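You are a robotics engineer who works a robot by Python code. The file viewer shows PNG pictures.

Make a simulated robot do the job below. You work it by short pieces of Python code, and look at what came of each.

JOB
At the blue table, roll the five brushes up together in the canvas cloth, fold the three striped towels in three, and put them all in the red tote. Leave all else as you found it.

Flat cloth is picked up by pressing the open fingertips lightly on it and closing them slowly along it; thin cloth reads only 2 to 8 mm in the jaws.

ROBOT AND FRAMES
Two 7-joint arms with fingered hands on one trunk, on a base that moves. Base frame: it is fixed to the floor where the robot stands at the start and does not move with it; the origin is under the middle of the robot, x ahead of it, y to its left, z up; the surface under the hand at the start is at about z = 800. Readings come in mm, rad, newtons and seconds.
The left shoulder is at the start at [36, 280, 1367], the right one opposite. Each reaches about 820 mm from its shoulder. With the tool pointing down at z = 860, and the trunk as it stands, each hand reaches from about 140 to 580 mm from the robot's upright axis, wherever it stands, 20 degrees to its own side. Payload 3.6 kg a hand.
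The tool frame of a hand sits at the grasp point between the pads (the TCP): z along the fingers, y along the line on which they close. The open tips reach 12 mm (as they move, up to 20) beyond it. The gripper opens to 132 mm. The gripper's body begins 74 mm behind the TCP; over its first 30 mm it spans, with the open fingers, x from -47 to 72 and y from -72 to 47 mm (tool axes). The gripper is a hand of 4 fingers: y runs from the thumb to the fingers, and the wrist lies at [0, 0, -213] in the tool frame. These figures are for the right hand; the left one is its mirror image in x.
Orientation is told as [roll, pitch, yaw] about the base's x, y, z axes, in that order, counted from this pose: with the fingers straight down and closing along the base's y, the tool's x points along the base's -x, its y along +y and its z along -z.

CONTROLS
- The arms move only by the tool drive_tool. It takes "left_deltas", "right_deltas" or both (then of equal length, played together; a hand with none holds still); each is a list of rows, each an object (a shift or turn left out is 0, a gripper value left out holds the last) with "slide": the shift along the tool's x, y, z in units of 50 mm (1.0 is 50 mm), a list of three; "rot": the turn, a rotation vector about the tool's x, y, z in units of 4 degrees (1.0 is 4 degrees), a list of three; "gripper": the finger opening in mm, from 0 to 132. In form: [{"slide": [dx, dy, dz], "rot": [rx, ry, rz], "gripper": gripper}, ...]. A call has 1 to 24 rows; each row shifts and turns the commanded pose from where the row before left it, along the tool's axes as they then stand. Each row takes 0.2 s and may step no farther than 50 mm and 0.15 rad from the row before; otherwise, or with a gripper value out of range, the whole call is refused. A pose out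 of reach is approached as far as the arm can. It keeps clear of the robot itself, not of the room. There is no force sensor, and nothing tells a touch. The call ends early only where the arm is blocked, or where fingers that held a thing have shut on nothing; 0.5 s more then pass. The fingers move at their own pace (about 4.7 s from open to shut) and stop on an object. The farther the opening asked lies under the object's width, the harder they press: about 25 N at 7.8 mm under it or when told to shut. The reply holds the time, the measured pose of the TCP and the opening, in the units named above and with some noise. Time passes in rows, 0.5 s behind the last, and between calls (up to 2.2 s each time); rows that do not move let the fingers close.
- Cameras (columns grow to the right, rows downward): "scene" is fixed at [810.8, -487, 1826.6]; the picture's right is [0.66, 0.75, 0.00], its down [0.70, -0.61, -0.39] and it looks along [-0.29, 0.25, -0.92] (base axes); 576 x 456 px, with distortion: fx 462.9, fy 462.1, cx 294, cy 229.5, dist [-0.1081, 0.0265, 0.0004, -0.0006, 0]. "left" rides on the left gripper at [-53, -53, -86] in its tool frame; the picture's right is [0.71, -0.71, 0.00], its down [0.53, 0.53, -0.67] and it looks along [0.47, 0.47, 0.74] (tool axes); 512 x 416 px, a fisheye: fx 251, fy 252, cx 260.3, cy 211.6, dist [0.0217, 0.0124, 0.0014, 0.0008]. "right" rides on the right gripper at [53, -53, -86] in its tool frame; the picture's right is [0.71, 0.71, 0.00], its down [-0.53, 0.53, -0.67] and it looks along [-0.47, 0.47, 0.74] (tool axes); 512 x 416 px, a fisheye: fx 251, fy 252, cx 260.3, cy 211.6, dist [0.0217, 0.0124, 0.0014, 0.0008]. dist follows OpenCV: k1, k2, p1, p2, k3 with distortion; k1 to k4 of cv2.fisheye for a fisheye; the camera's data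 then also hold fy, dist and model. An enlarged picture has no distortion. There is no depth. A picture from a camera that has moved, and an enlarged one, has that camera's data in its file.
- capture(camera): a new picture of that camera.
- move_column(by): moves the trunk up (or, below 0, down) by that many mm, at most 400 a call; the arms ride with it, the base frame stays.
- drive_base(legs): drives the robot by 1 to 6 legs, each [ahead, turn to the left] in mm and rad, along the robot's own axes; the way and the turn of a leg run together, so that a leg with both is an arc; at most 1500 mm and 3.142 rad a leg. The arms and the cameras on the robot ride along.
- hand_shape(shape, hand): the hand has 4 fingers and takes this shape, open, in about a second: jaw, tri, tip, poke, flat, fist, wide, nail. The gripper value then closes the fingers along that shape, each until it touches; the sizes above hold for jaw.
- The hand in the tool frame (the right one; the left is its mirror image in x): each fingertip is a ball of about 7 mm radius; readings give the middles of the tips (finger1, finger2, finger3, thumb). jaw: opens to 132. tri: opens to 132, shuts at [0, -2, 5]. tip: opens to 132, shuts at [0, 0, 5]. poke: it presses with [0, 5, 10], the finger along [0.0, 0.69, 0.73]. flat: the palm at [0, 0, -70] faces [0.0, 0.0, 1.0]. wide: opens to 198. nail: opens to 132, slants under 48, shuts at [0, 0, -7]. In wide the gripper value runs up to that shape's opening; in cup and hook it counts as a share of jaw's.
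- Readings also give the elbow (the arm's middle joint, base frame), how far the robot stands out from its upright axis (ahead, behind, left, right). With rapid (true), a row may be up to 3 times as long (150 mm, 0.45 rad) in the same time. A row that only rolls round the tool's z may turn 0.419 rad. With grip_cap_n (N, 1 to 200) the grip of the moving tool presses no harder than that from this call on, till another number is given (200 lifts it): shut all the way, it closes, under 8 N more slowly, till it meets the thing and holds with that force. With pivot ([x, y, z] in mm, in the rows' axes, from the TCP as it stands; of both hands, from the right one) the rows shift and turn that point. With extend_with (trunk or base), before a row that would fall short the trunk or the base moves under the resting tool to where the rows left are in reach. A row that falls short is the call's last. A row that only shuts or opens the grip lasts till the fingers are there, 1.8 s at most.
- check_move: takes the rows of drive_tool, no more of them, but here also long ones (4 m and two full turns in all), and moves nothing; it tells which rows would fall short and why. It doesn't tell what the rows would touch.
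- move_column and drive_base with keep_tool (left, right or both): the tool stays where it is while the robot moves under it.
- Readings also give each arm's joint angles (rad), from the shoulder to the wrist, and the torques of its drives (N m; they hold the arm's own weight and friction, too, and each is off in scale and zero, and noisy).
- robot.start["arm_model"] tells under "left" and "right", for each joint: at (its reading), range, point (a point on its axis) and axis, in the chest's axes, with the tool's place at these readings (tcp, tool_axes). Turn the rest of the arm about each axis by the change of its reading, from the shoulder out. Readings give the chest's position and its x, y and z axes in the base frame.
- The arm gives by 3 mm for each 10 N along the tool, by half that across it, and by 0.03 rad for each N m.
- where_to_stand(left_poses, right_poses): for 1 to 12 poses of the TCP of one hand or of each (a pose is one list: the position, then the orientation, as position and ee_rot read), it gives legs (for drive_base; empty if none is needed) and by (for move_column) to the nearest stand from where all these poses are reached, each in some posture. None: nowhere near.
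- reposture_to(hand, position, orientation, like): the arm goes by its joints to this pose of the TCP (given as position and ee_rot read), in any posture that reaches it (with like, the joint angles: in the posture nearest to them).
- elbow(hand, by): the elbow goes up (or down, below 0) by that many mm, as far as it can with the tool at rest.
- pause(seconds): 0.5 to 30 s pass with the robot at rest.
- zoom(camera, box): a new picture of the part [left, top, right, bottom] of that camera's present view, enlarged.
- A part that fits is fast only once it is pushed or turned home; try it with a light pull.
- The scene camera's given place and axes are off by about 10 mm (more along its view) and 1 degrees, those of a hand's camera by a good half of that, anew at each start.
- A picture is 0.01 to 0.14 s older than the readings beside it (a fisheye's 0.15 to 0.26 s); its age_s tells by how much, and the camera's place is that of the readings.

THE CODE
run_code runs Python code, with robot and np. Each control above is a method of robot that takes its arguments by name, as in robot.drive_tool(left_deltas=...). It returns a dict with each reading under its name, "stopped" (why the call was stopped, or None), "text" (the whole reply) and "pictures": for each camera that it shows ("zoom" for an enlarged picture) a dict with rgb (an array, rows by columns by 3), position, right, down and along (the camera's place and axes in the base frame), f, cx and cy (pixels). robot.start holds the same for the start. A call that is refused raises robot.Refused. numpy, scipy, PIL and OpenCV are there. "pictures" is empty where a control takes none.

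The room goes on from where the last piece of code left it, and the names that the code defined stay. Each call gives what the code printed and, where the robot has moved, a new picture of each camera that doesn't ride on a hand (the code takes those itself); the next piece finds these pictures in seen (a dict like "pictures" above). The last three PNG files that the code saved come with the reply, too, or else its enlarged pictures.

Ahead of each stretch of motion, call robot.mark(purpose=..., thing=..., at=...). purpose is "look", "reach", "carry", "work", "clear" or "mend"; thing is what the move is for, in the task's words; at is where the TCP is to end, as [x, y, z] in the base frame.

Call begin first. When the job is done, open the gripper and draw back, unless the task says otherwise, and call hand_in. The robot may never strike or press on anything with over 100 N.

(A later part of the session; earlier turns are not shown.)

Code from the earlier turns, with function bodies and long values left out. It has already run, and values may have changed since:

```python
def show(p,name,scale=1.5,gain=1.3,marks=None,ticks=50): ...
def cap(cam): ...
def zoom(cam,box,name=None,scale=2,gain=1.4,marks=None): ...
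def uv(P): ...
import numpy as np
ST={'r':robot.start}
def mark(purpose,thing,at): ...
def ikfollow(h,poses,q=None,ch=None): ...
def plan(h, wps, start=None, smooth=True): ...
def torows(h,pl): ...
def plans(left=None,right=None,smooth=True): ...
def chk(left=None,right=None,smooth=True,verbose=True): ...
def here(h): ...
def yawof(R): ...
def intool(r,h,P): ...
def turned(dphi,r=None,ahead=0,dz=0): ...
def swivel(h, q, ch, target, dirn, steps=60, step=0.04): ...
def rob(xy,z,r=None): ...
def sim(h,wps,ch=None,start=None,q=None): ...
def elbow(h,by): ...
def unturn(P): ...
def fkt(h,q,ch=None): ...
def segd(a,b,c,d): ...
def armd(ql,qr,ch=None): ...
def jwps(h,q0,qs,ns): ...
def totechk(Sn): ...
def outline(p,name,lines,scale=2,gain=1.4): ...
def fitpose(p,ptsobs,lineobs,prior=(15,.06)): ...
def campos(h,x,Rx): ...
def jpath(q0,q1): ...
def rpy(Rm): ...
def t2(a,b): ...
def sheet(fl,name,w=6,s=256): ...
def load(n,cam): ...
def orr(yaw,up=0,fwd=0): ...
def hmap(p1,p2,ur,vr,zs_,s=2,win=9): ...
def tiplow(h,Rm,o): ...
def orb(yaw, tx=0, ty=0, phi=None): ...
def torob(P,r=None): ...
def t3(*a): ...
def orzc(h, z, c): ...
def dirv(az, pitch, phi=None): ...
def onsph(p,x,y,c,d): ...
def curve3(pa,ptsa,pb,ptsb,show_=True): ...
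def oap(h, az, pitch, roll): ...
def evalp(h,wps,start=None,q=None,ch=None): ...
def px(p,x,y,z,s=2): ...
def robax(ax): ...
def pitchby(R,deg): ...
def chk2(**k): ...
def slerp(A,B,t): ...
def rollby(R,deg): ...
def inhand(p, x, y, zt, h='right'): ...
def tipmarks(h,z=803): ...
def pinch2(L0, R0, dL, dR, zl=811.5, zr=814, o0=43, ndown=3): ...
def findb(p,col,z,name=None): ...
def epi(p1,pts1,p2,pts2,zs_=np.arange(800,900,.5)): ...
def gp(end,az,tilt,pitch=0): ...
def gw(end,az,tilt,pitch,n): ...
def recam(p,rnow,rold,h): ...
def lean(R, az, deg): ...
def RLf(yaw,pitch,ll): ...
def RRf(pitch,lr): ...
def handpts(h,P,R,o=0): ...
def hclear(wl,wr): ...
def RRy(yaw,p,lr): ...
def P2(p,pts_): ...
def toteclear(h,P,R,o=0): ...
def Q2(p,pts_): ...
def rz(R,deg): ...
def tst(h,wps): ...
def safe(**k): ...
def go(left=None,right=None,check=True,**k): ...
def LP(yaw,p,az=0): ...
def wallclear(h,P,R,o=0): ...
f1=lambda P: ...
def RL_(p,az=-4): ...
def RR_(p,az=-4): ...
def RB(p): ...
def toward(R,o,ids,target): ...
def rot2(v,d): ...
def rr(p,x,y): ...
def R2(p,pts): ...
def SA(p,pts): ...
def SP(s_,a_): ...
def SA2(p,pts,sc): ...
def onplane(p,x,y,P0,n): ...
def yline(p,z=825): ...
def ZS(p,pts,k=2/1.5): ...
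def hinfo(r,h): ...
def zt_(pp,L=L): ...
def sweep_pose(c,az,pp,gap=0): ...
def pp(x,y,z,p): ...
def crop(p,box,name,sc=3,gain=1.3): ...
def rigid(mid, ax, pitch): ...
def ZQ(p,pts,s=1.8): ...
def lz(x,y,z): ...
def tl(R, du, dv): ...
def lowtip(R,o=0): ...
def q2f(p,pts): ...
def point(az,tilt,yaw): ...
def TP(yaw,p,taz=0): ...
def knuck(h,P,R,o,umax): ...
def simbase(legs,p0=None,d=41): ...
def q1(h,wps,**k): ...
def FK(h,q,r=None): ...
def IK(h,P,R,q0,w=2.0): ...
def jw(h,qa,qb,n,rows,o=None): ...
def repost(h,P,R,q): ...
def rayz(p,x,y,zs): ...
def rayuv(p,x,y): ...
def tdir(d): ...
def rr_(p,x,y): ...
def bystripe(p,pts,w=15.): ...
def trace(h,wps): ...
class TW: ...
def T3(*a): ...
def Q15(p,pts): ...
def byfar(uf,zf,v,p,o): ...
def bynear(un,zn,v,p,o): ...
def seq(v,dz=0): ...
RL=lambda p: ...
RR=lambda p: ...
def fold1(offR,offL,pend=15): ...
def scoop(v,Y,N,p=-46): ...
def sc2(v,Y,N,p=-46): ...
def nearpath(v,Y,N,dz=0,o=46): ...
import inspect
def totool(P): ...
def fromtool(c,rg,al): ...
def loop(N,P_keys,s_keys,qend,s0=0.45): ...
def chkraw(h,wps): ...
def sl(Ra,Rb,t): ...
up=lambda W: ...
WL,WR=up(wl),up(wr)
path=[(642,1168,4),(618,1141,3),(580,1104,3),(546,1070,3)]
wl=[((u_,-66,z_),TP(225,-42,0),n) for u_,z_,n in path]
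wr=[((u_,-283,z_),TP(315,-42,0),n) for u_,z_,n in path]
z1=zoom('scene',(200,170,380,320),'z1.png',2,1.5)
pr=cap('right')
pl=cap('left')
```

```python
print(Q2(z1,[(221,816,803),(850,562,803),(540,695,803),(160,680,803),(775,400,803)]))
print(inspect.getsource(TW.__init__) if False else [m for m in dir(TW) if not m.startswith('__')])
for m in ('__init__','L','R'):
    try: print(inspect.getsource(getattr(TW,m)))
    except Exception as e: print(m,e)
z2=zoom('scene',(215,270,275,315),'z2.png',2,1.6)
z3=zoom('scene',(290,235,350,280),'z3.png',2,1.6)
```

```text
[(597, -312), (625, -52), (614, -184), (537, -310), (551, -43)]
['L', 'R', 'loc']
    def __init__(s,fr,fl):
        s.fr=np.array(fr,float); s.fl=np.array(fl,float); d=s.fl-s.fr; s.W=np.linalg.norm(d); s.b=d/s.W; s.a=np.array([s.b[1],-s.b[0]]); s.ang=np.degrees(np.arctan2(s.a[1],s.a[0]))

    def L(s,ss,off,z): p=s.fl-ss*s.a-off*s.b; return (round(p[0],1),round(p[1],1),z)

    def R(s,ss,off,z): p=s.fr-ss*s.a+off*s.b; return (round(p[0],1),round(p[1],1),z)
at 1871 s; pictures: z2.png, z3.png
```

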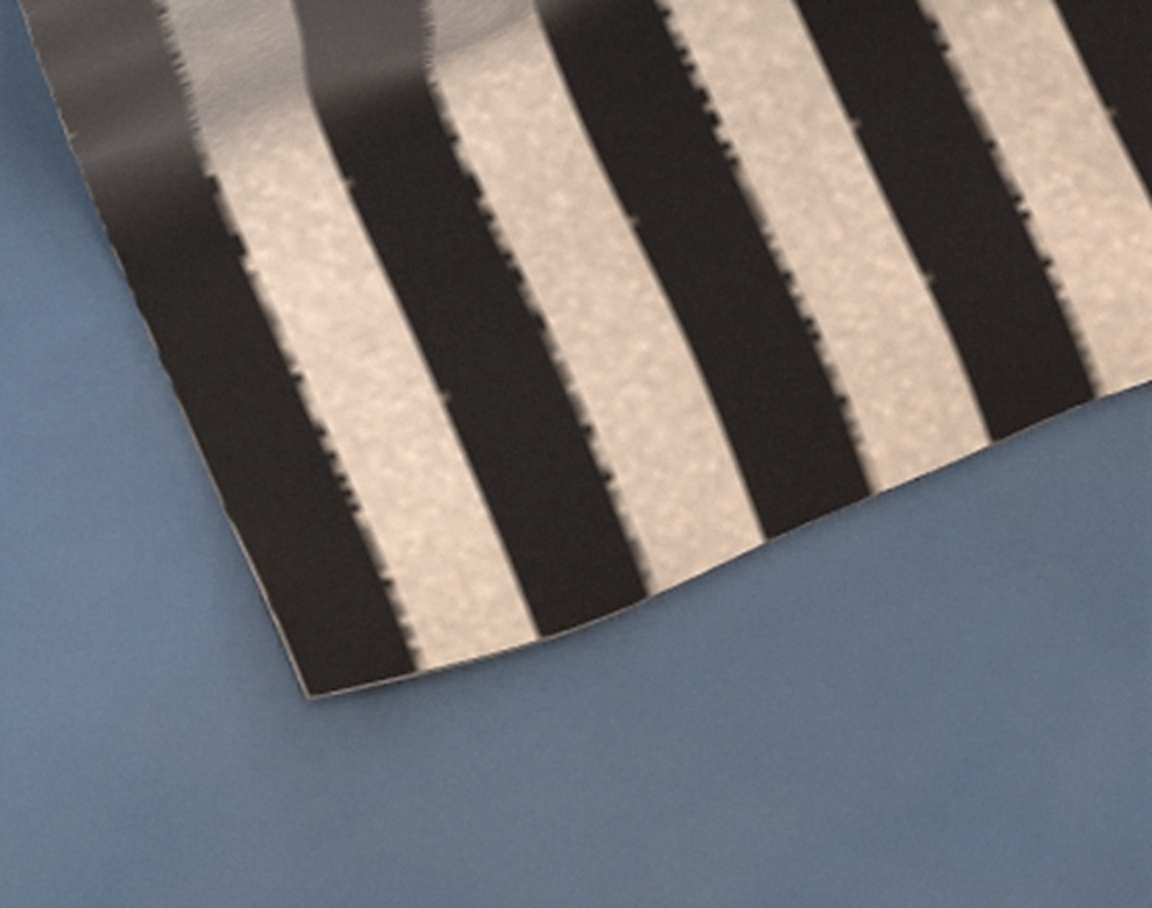

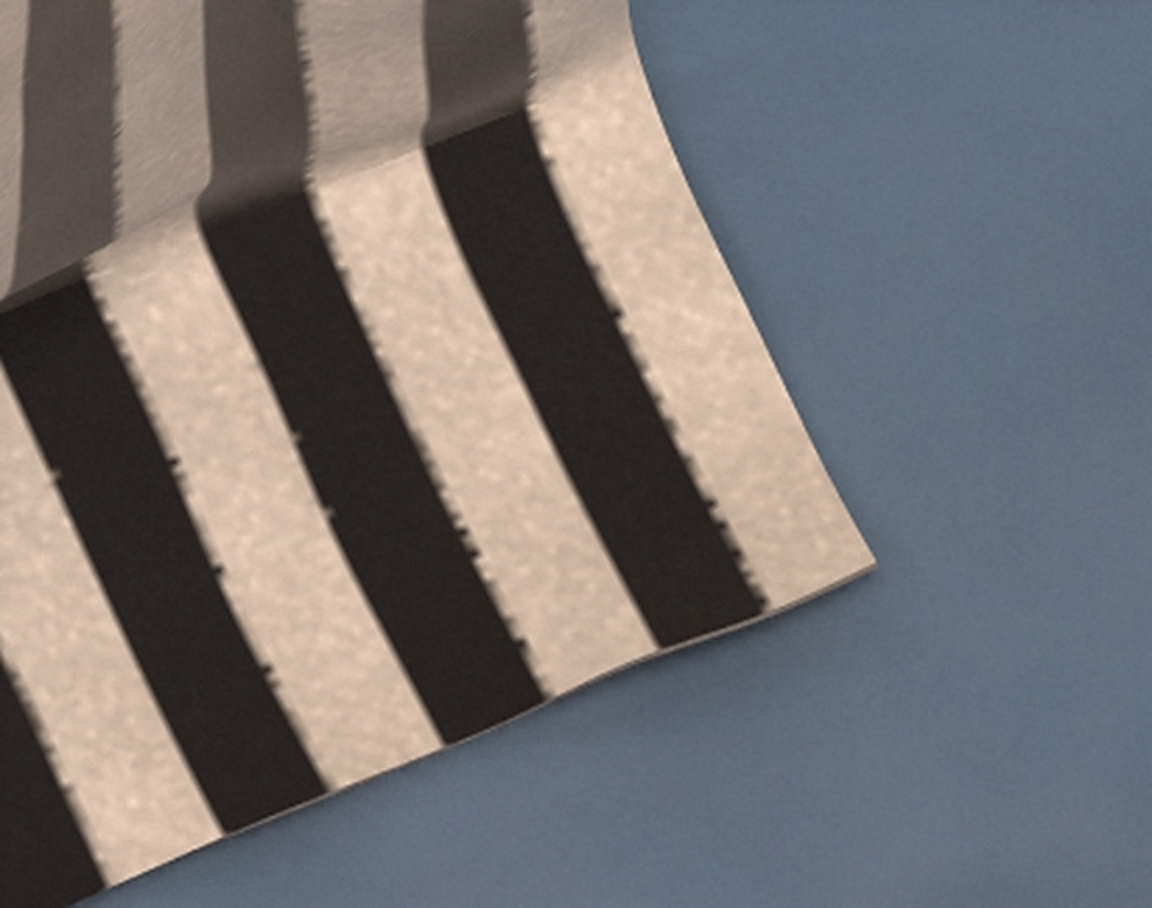

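```python
wl=[((600,-66,1125),TP(225,-42,2),4),((660,-66,1166),TP(225,-42,7),5)]
wr=[((608,-283,1125),TP(315,-42,2),4),((686,-281,1166),TP(315,-42,7),5)]
tst('left',wl); tst('right',wr)
mark('mend','black striped towel',(660,-66,1166))
r=go(left=wl,right=wr)
robot.pause(seconds=1.0)
z1=zoom('scene',(210,180,390,330),'z1.png',2,1.5)
```

```text
left q [ 1.85  0.71 -1.73  1.76 -2.04  1.2  -2.2 ] elbow vmax 187 zmin 1386 rob [ 331.  348. 1422.] err 0.0 ['every row is in reach']
right q [ 1.19  0.59 -0.84  1.7   0.7  -1.54  0.21] elbow vmax -546 zmin 1168 rob [ 334. -369. 1233.] err 0.0 ['every row is in reach']
t 1873.8 stopped None base [  90.2 -179.5    0.4] chest [  96. -177. 1292.] out [610.0, 250.0, 410.0, 440.0]
  left [ 659.1  -65.8 1166.2] err [-0.9  0.2  0.2] 0.006 open 0.0 elbow [ 418.  172. 1422.] q [ 1.85  0.72 -1.72  1.77 -2.04  1.2  -2.2 ]
  right [ 685.3 -280.2 1167.9] err [-0.7  0.8  1.9] 0.006 open 0.0 elbow [ 426. -546. 1235.] q [ 1.19  0.59 -0.84  1.72  0.7  -1.54  0.22]
at 1875 s; pictures: scene, z1.png
```

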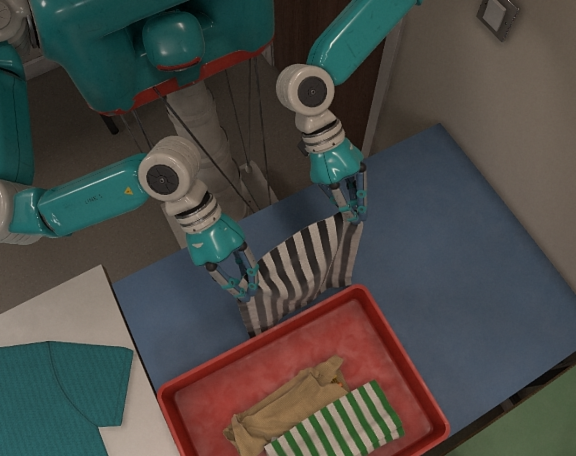

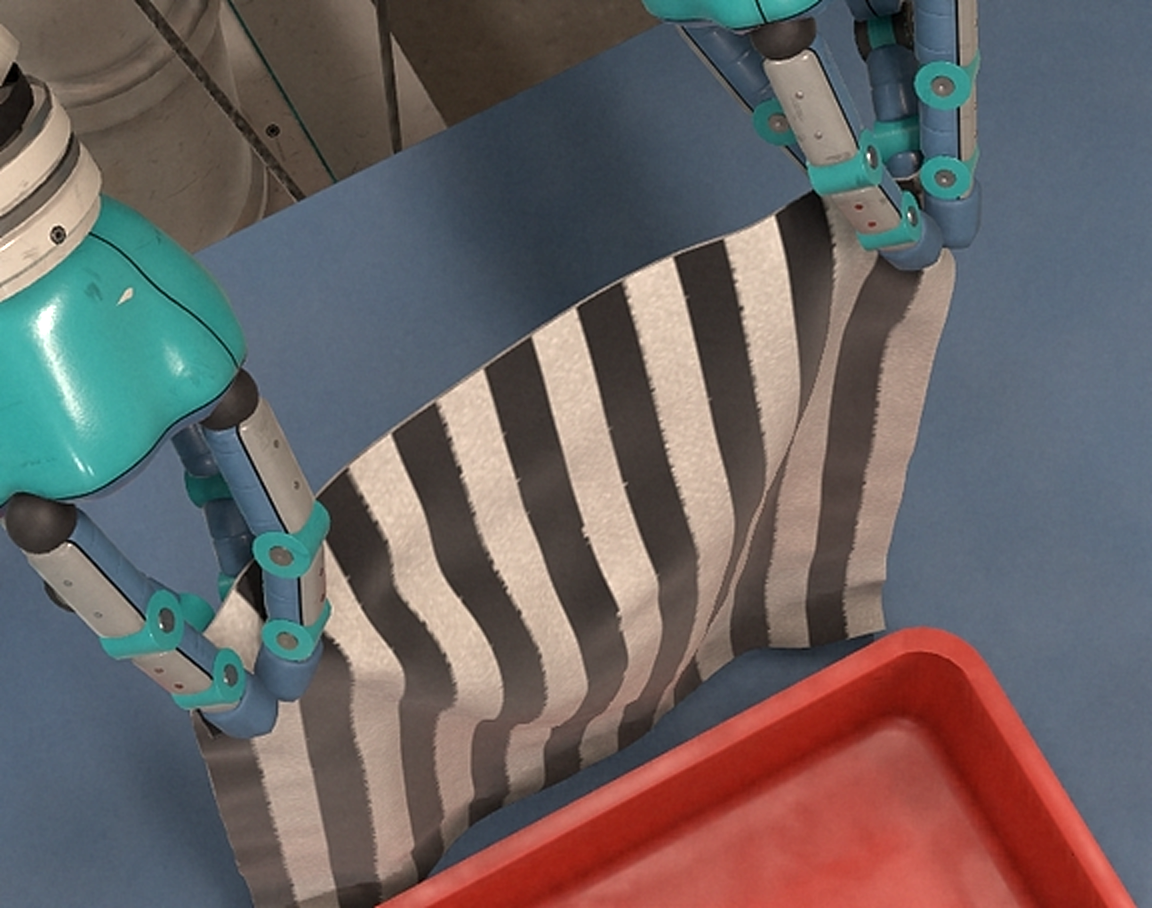

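```python
for xy in ((885,630),(540,785),(420,880)):
    o_,d_=rr_(z1,*xy)
    print(xy,[np.round(o_+d_*(z-o_[2])/d_[2]).tolist() for z in (830,815)])
wl=[((638,-66,1141),TP(225,-42,7),3),((602,-66,1104),TP(225,-42,4),3),((568,-66,1070),TP(225,-42,0),3)]
wr=[((664,-281,1141),TP(315,-42,7),3),((618,-282,1104),TP(315,-42,4),3),((571,-283,1070),TP(315,-42,0),3)]
mark('work','black striped towel',(568,-66,1070))
r=go(left=wl,right=wr)
z1=zoom('scene',(205,180,385,330),'z1.png',2,1.5)
```

```text
(885, 630) [[693.0, -52.0, 830.0], [691.0, -49.0, 815.0]]
(540, 785) [[683.0, -194.0, 830.0], [679.0, -193.0, 815.0]]
(420, 880) [[692.0, -249.0, 830.0], [689.0, -249.0, 815.0]]
t 1877.2 stopped None base [  90.2 -179.5    0.4] chest [  96. -177. 1292.] out [500.0, 250.0, 430.0, 450.0]
  left [ 567.6  -65.2 1070.2] err [-0.4  0.8  0.2] 0.004 open 0.0 elbow [ 427.  184. 1376.] q [ 1.71  0.71 -1.82  2.12 -2.37  1.27 -1.9 ]
  right [ 570.4 -282.1 1071.1] err [-0.6  0.9  1.1] 0.007 open 0.0 elbow [ 393. -563. 1163.] q [ 0.96  0.58 -1.01  2.11  0.44 -1.75  0.58]
at 1877 s; pictures: scene, z1.png
```

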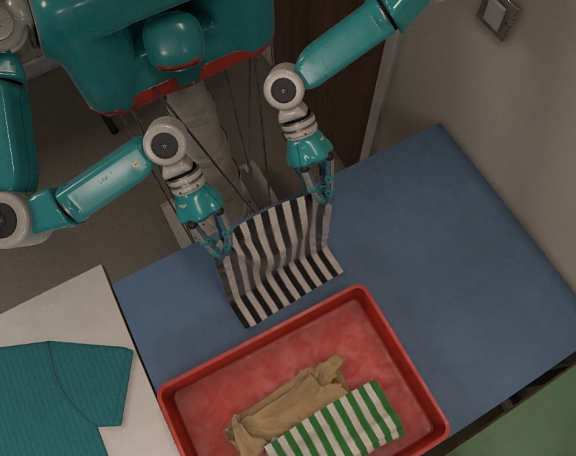

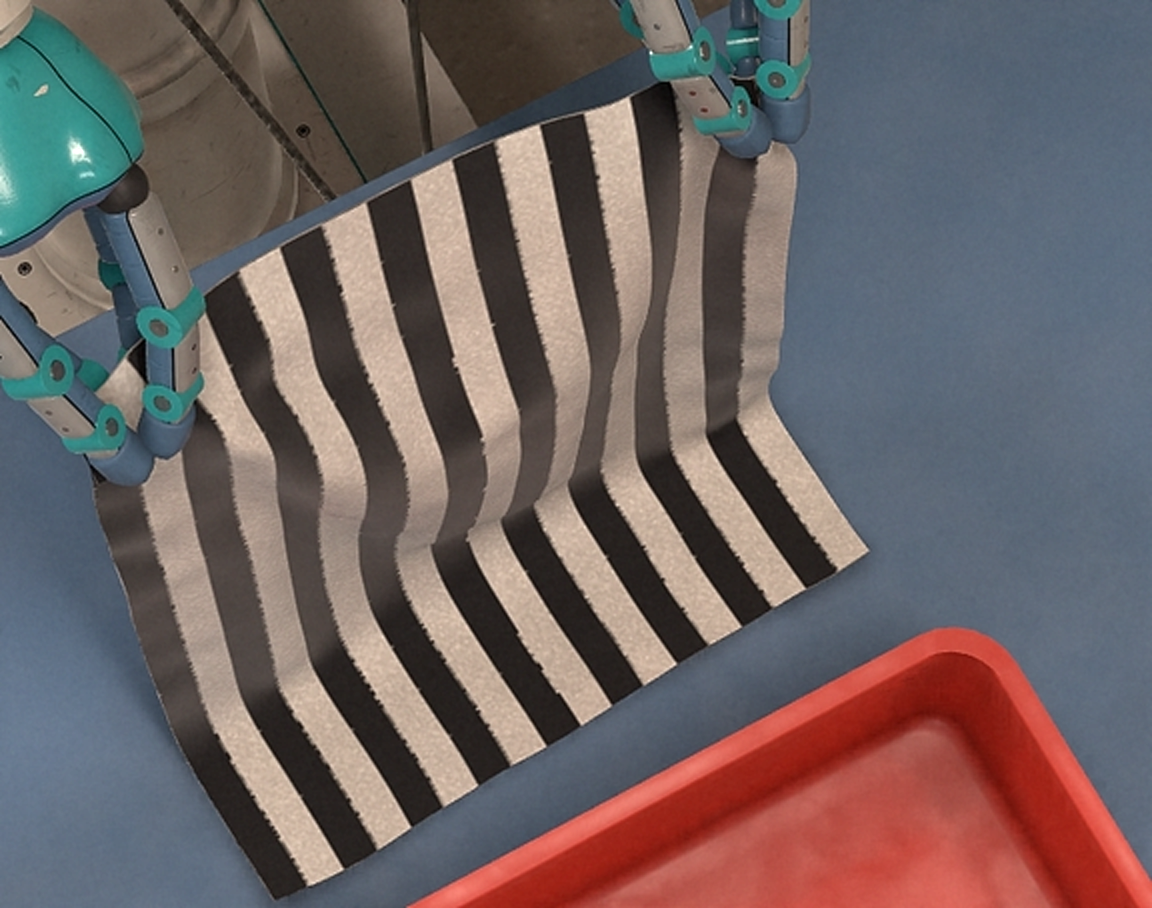

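```python
pts_=Q2(z1,[(277,899,803),(868,549,803),(582,724,803),(212,800,803),(772,400,803),(500,530,803)]);print(pts_)
tw=TW(pts_[0],pts_[1]); print(tw.W,tw.ang)
wl,wr=fold1(20,21)
print([w[0] for w in wl],[w[0] for w in wr])
```

```text
[(662, -308), (651, -45), (658, -177), (616, -313), (579, -46), (575, -167)]
263.2299375071156 2.395005516872346
[(np.float64(452.1), np.float64(-74.3), 958), (np.float64(444.1), np.float64(-74.7), 910), (np.float64(470.0), np.float64(-73.6), 866), (np.float64(500.0), np.float64(-72.3), 843), (np.float64(512.0), np.float64(-71.8), 832)] [(np.float64(461.3), np.float64(-296.4), 958), (np.float64(453.3), np.float64(-296.7), 910), (np.float64(479.3), np.float64(-295.6), 866), (np.float64(509.3), np.float64(-294.4), 843), (np.float64(521.3), np.float64(-293.9), 832)]
at 1877 s; pictures: none, as the robot has not moved
```

```python
wl,wr=fold1(22.5,22.5)
wl=[(tw.L(160,22.5,1007),TP(225,-42,0),4)]+wl; wr=[(tw.R(160,22.5,1007),TP(315,-42,0),4)]+wr
trace('left',wl); tst('left',wl); tst('right',wr)
mark('work','black striped towel',wl[-1][0])
r=go(left=wl,right=wr)
z1=zoom('scene',(190,185,370,335),'z1.png',2,1.5)
pr=cap('right'); show(pr,'r.png',1.5,1.8)
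pl=cap('left'); show(pl,'l.png',1.5,1.8)
```

```text
left (np.float64(492.1), np.float64(-74.2), 1007) q [ 1.57  0.55 -1.9   2.24 -2.56  1.47 -1.66] elb [ 441.  154. 1318.]
left (np.float64(452.1), np.float64(-75.8), 958) q [ 1.48  0.5  -1.92  2.22 -2.53  1.44 -1.63] elb [ 441.  147. 1282.]
left (np.float64(444.1), np.float64(-76.2), 910) q [ 1.41  0.5  -1.92  2.08 -2.39  1.24 -1.76] elb [ 438.  154. 1263.]
left (np.float64(470.1), np.float64(-75.1), 866) q [ 1.38  0.49 -1.91  1.75 -1.99  0.96 -2.17] elb [ 436.  155. 1252.]
left (np.float64(500.1), np.float64(-73.8), 843) q [ 1.31  0.42 -1.84  1.37 -1.52  0.99 -2.71] elb [ 432.  139. 1225.]
left (np.float64(512.1), np.float64(-73.3), 832) q [ 1.25  0.35 -1.78  1.12 -1.36  1.1  -2.96] elb [ 427.  121. 1202.]
vmax 177 err 0.0
left q [ 1.25  0.35 -1.78  1.12 -1.36  1.1  -2.96] elbow vmax 177 zmin 1202 rob [ 338.  299. 1202.] err 0.0 ['every row is in reach']
right q [ 0.87  0.3  -1.06  1.09  1.12 -1.55  0.03] elbow vmax -489 zmin 1092 rob [ 288. -311. 1111.] err 0.0 ['every row is in reach']
t 1883.3 stopped None base [  90.2 -179.5    0.4] chest [  95. -177. 1292.] out [540.0, 250.0, 380.0, 390.0]
  left [511.9 -72.3 831.9] err [-0.2  1.  -0.1] 0.004 open 0.0 elbow [ 426.  126. 1202.] q [ 1.24  0.36 -1.76  1.14 -1.39  1.11 -2.94]
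  right [ 522.8 -290.   833.2] err [1.6 1.4 1.2] 0.008 open 0.0 elbow [ 379. -489. 1110.] q [ 0.87  0.3  -1.04  1.1   1.1  -1.56  0.03]
at 1884 s; pictures: scene, z1.png, r.png, l.png
```

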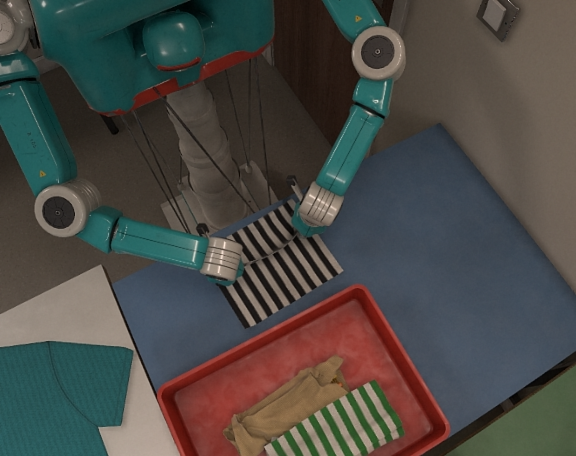

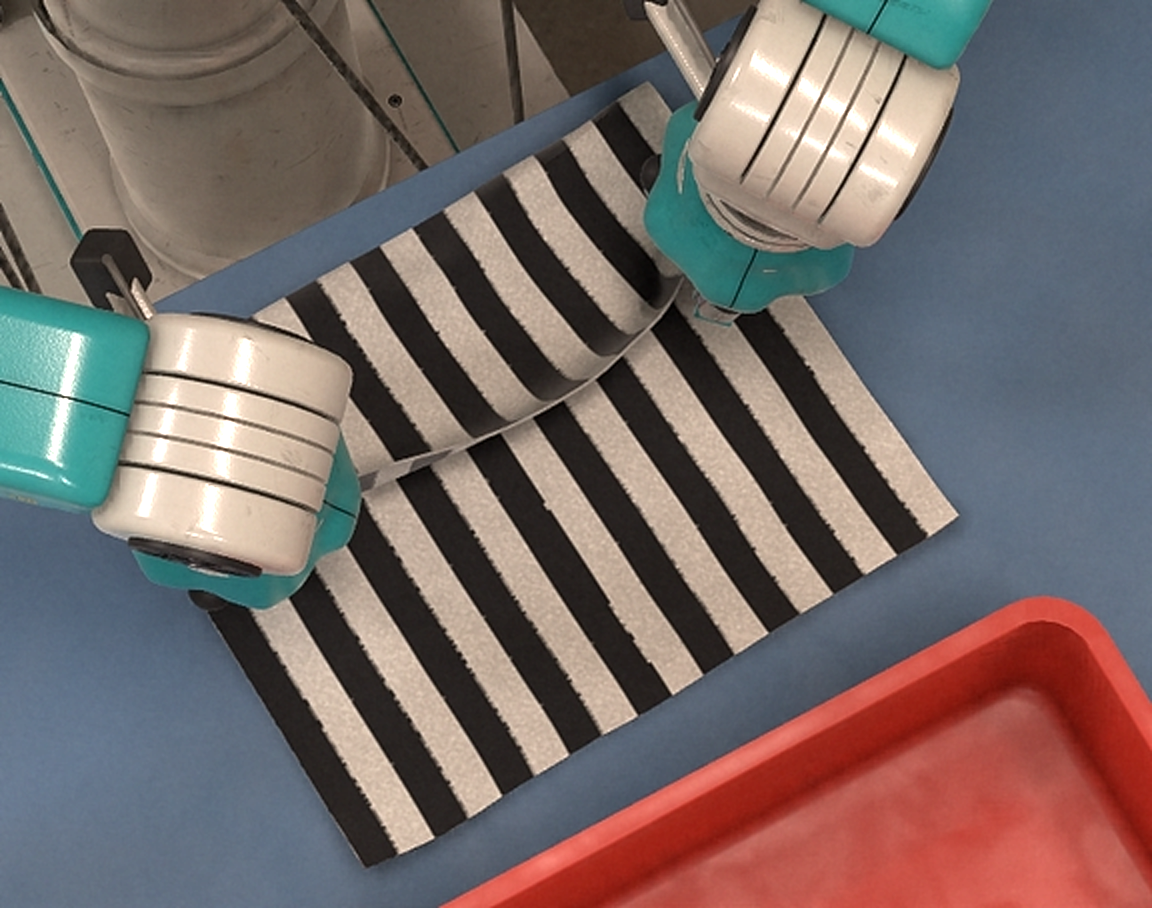

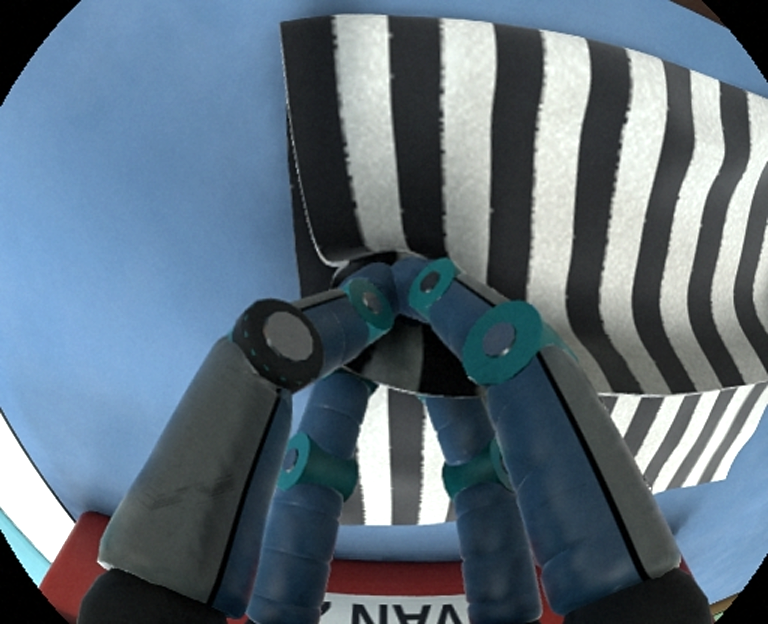

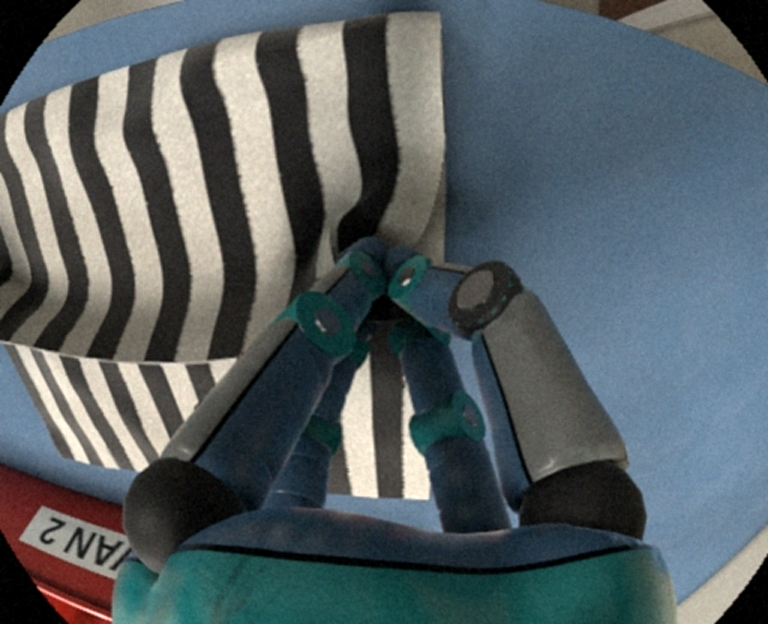

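```python
print([tw.loc(p_) for p_ in Q2(z1,[(648,82,808),(440,213,808),(255,316,808)])],Q2(z1,[(648,82,808),(440,213,808),(255,316,808),(367,867,803),(958,516,803)]))
wl=[(None,None,1,16),(tw.L(120,28,831),TP(225,8,tw.ang),4,40),(tw.L(106,45,826),TP(225,0,tw.ang),4,46)]
wr=[(None,None,1,16),(tw.R(120,28,831),TP(315,8,tw.ang),4,40),(tw.R(106,45,827),TP(315,0,tw.ang),4,46)]
tst('left',wl)
mark('clear','black striped towel',wl[-1][0])
r=go(left=wl,right=wr)
z1=zoom('scene',(190,185,370,335),'z1.png',2,1.5)
pr=cap('right'); show(pr,'r.png',2,1.5)
pl=cap('left'); show(pl,'l.png',2,1.5)
```

```text
[(224, 257), (217, 153), (216, 67)] [(427, -61), (439, -164), (443, -250), (661, -309), (650, -45)]
left q [ 1.29  0.31 -1.84  1.18 -1.61  0.94 -2.72] elbow vmax 124 zmin 1200 rob [ 342.  284. 1211.] err 0.0 ['every row is in reach']
t 1886.5 stopped None base [  90.2 -179.5    0.4] chest [  96. -177. 1292.] out [510.0, 250.0, 360.0, 380.0]
  left [547.3 -94.2 826.2] err [0.3 0.2 0.2] 0.003 open 45.4 elbow [ 430.  108. 1212.] q [ 1.3   0.32 -1.84  1.18 -1.62  0.94 -2.71]
  right [ 554.8 -266.5  828.3] err [0.6 1.  1.3] 0.003 open 46.1 elbow [ 376. -487. 1107.] q [ 0.86  0.3  -1.08  1.19  0.9  -1.41  0.15]
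at 1886 s; pictures: scene, z1.png, r.png, l.png
```

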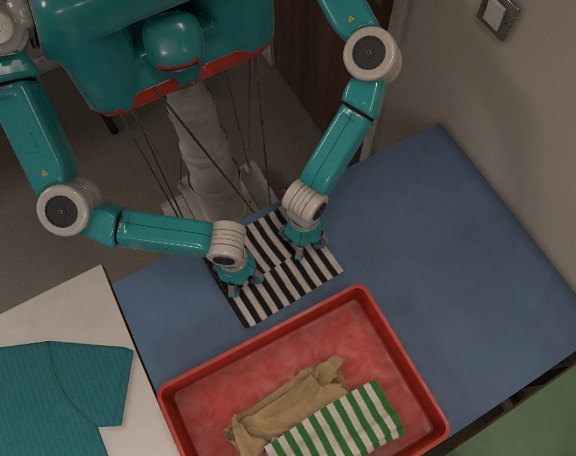

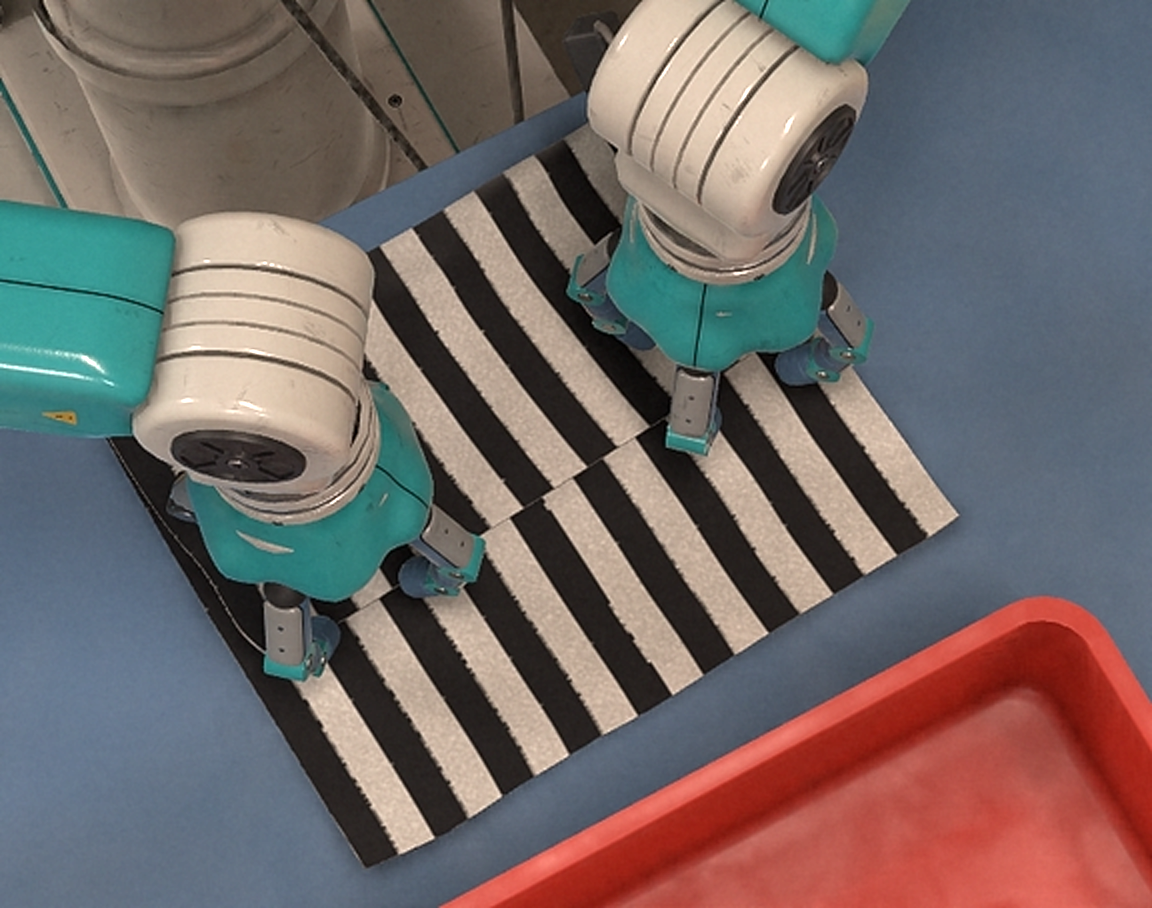

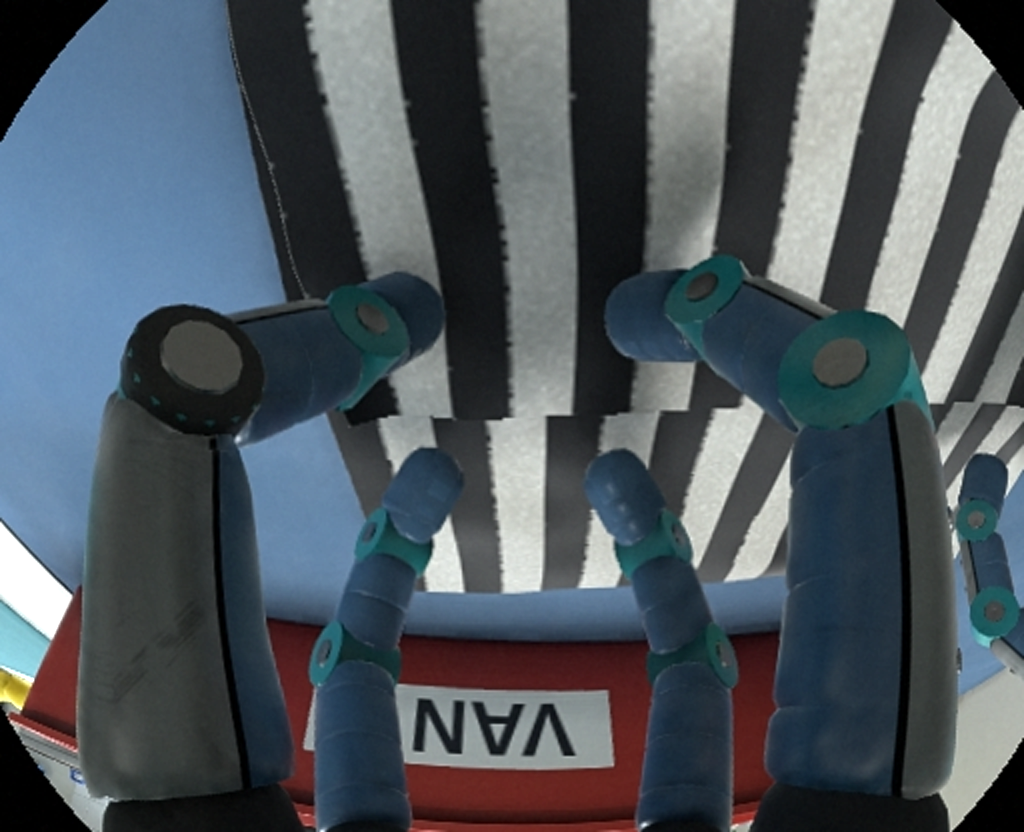

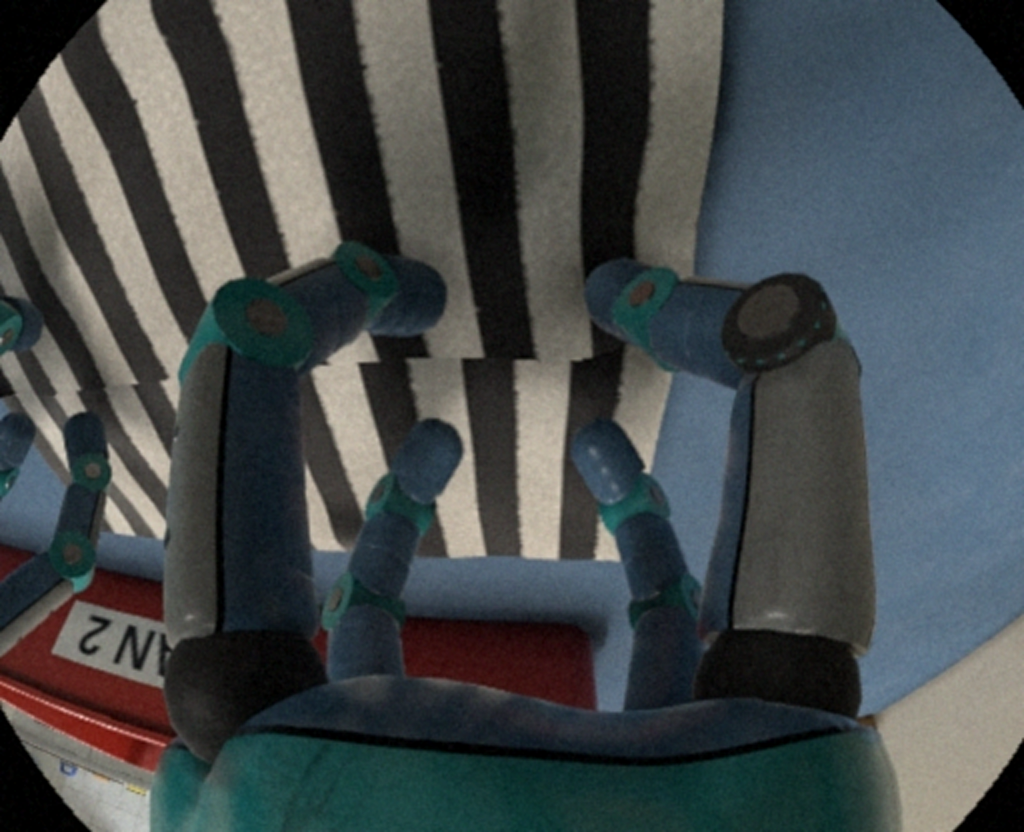

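```python
print([tw.loc(p_) for p_ in Q2(z1,[(575,478,806),(400,585,806),(660,425,806)])])
wl=[((497,-88,826),TP(225,0,1),4,40),((492,-88,813),TP(225,0,1),2,40),((451,-88,813),TP(225,0,0),6,40),((449,-88,838),TP(225,-4,0),2,46)]
wr=[((510,-270,828),TP(315,0,1),4,40),((505,-270,816),TP(315,0,1),2,40),((450,-270,816),TP(315,0,0),6,40),((448,-270,840),TP(315,-4,0),2,46)]
tst('left',wl); tst('right',wr)
mark('work','black striped towel',(451,-88,813))
r=go(left=wl,right=wr,smooth=False)
z1=zoom('scene',(180,175,360,325),'z1.png',2,1.5)
pr=cap('right'); show(pr,'r.png',2,1.5)
pl=cap('left'); show(pl,'l.png',2,1.5)
```

```text
[(91, 143), (88, 63), (92, 183)]
left q [ 1.35  0.42 -1.96  1.7  -1.99  0.92 -2.17] elbow vmax 135 zmin 1213 rob [ 347.  312. 1235.] err 0.0 ['every row is in reach']
right q [ 0.68  0.43 -1.16  1.73  0.71 -1.54  0.51] elbow vmax -496 zmin 1072 rob [ 242. -363. 1076.] err 0.0 ['every row is in reach']
t 1890.3 stopped None base [  90.2 -179.5    0.4] chest [  96. -177. 1292.] out [420.0, 250.0, 370.0, 430.0]
  left [449.3 -87.2 838.4] err [0.3 0.8 0.4] 0.003 open 46.4 elbow [ 437.  133. 1240.] q [ 1.37  0.41 -1.97  1.71 -1.98  0.91 -2.16]
  right [ 449.5 -268.4  840.1] err [1.5 1.6 0.1] 0.012 open 44.6 elbow [ 337. -542. 1079.] q [ 0.69  0.44 -1.18  1.74  0.72 -1.53  0.52]
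at 1890 s; pictures: scene, z1.png, r.png, l.png
```

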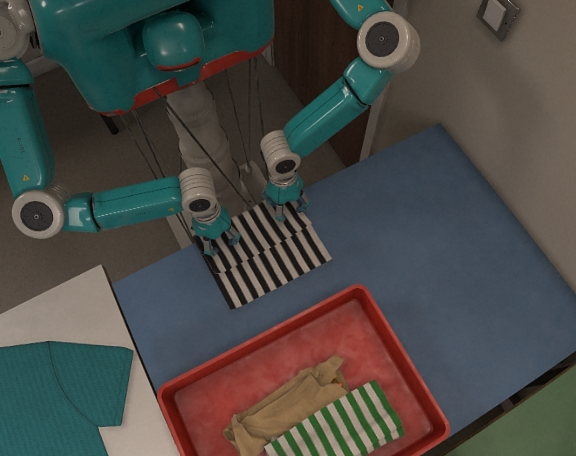

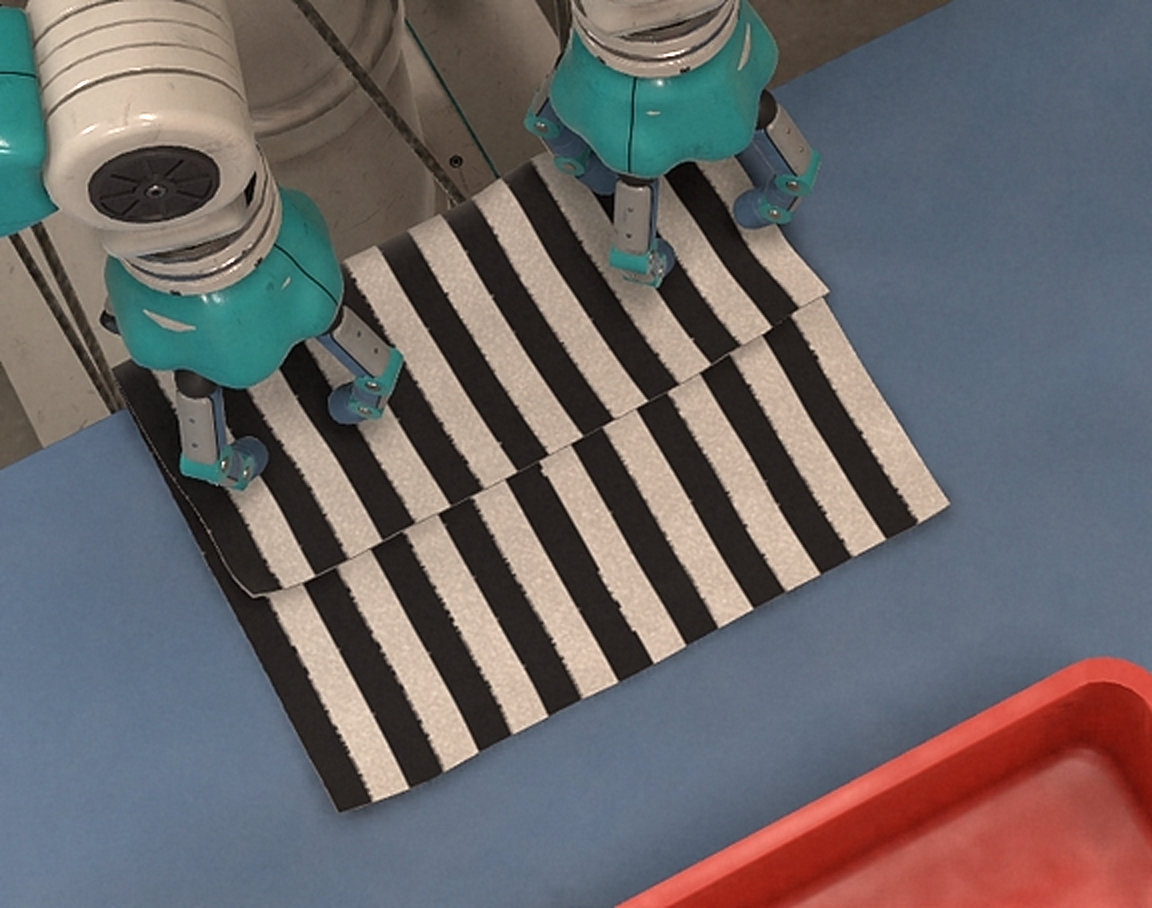

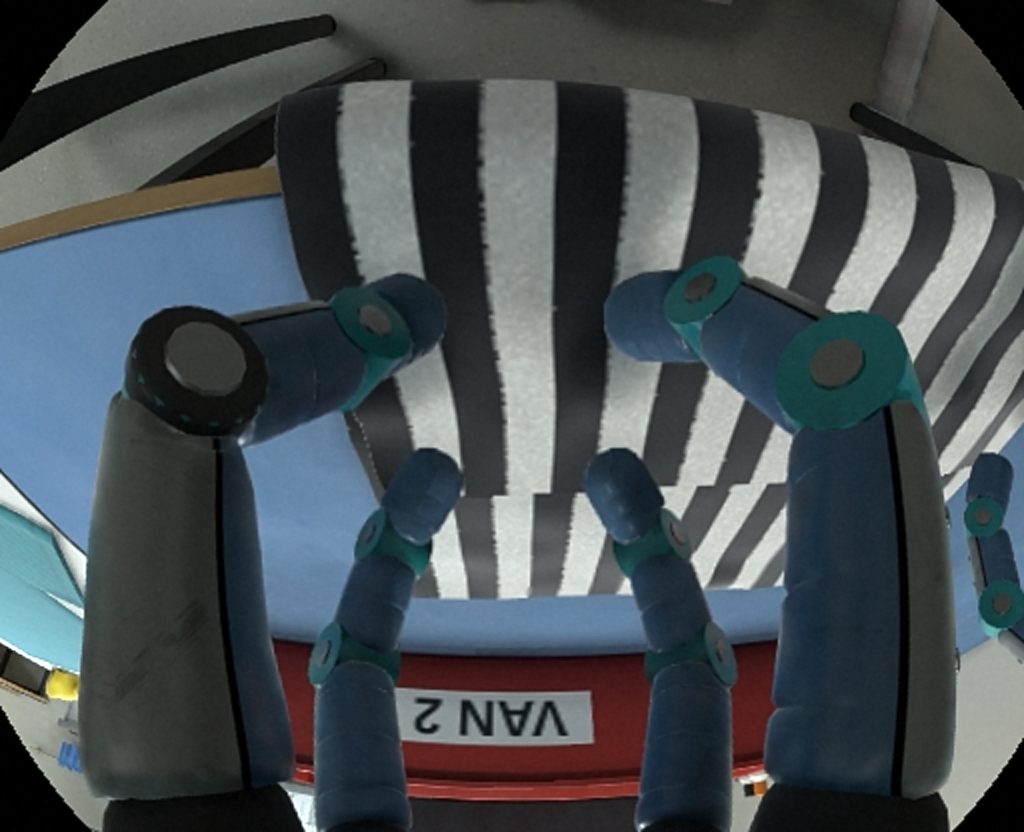

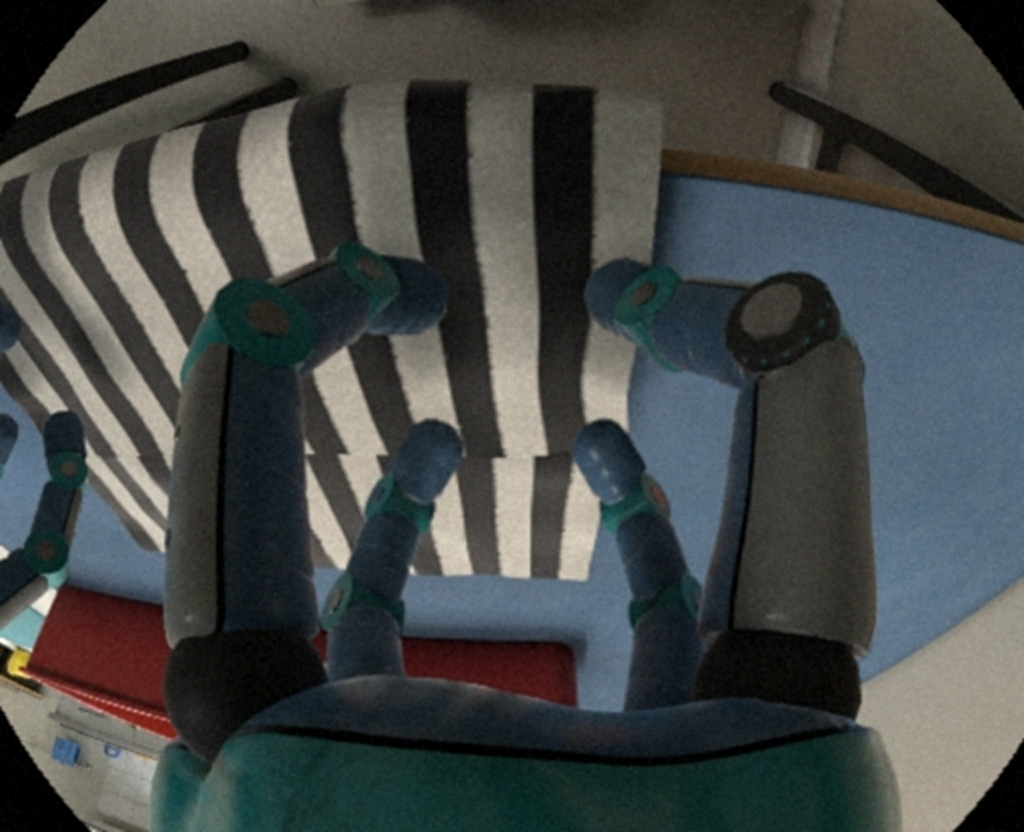

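```python
print('far',Q2(z1,[(339,811,803),(948,503,803)]),'top edge',Q2(z1,[(253,597,806),(828,291,806),(560,447,806)]),'fold',Q2(z1,[(113,370,803),(440,215,803)]))
print('R cam fold',Q2(pr,[(283,100,800),(520,80,800),(800,118,800)]),'table edge',Q2(pr,[(278,195,801),(100,230,801)]))
print('L cam fold',Q2(pl,[(660,100,800),(440,82,800),(200,125,800)]),'table edge',Q2(pl,[(662,175,801),(900,205,801)]))
qa=np.array(ST['r']['left_joint angles'])
qa2,e_,el=IK('left',(449,-70,905),TP(225,-12,0),qa); print(np.round(qa2,2),el)
qb,e_,el=IK('left',(400,-70,905),TP(225,-25,0),np.array([.75,.45,-1.2,2.0,.6,-1.7,.6])); print(np.round(qb,2),e_,el)
for s_ in np.linspace(0,1,11):
    q=qa2+(qb-qa2)*s_; p,Rq=FK('left',q); P_=uv(p[7]); hp,hr=handpts('left',P_,Rq,46)
    print(round(s_,1),np.round(P_),'zmin',round((hp[:,2]-hr).min()),'elbow',np.round(uv(p[3])),'clear',hclear([(P_,Rq)],[((400,-262,870),TP(315,-30,0))]))
```

```text
far [(605, -318), (610, -54)] top edge [(514, -311), (509, -51), (516, -178)] fold [(399, -320), (400, -174)]
R cam fold [(395, -319), (395, -270), (396, -210)] table edge [(416, -324), (417, -380)]
L cam fold [(394, -54), (391, -103), (392, -164)] table edge [(412, -52), (410, 19)]
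[ 1.48  0.54 -1.94  1.99 -2.15  1.03 -1.96] [ 439.  160. 1286.]
[ 0.63  0.52 -1.32  2.21  0.28 -1.75  0.78] 0.007309505351218773 [ 311.  218. 1073.]
0.0 [449. -70. 905.] zmin 888 elbow [ 439.  160. 1286.] clear [96]
0.1 [ 362. -131.  903.] zmin 882 elbow [ 435.  166. 1261.] clear [33]
0.2 [ 303. -194.  939.] zmin 912 elbow [ 429.  173. 1236.] clear [-12]
0.3 [ 284. -249.  996.] zmin 949 elbow [ 420.  179. 1212.] clear [-34]
0.4 [ 306. -285. 1050.] zmin 985 elbow [ 410.  186. 1189.] clear [-49]
0.5 [ 356. -296. 1081.] zmin 1022 elbow [ 398.  192. 1166.] clear [-34]
0.6 [ 414. -280. 1081.] zmin 1015 elbow [ 384.  198. 1145.] clear [-3]
0.7 [ 458. -243. 1049.] zmin 984 elbow [ 368.  203. 1125.] clear [29]
0.8 [ 472. -190.  997.] zmin 950 elbow [ 351.  209. 1106.] clear [34]
0.9 [ 451. -130.  943.] zmin 915 elbow [ 332.  214. 1089.] clear [59]
1.0 [400. -70. 905.] zmin 884 elbow [ 311.  218. 1073.] clear [88]
at 1890 s; pictures: none, as the robot has not moved
```

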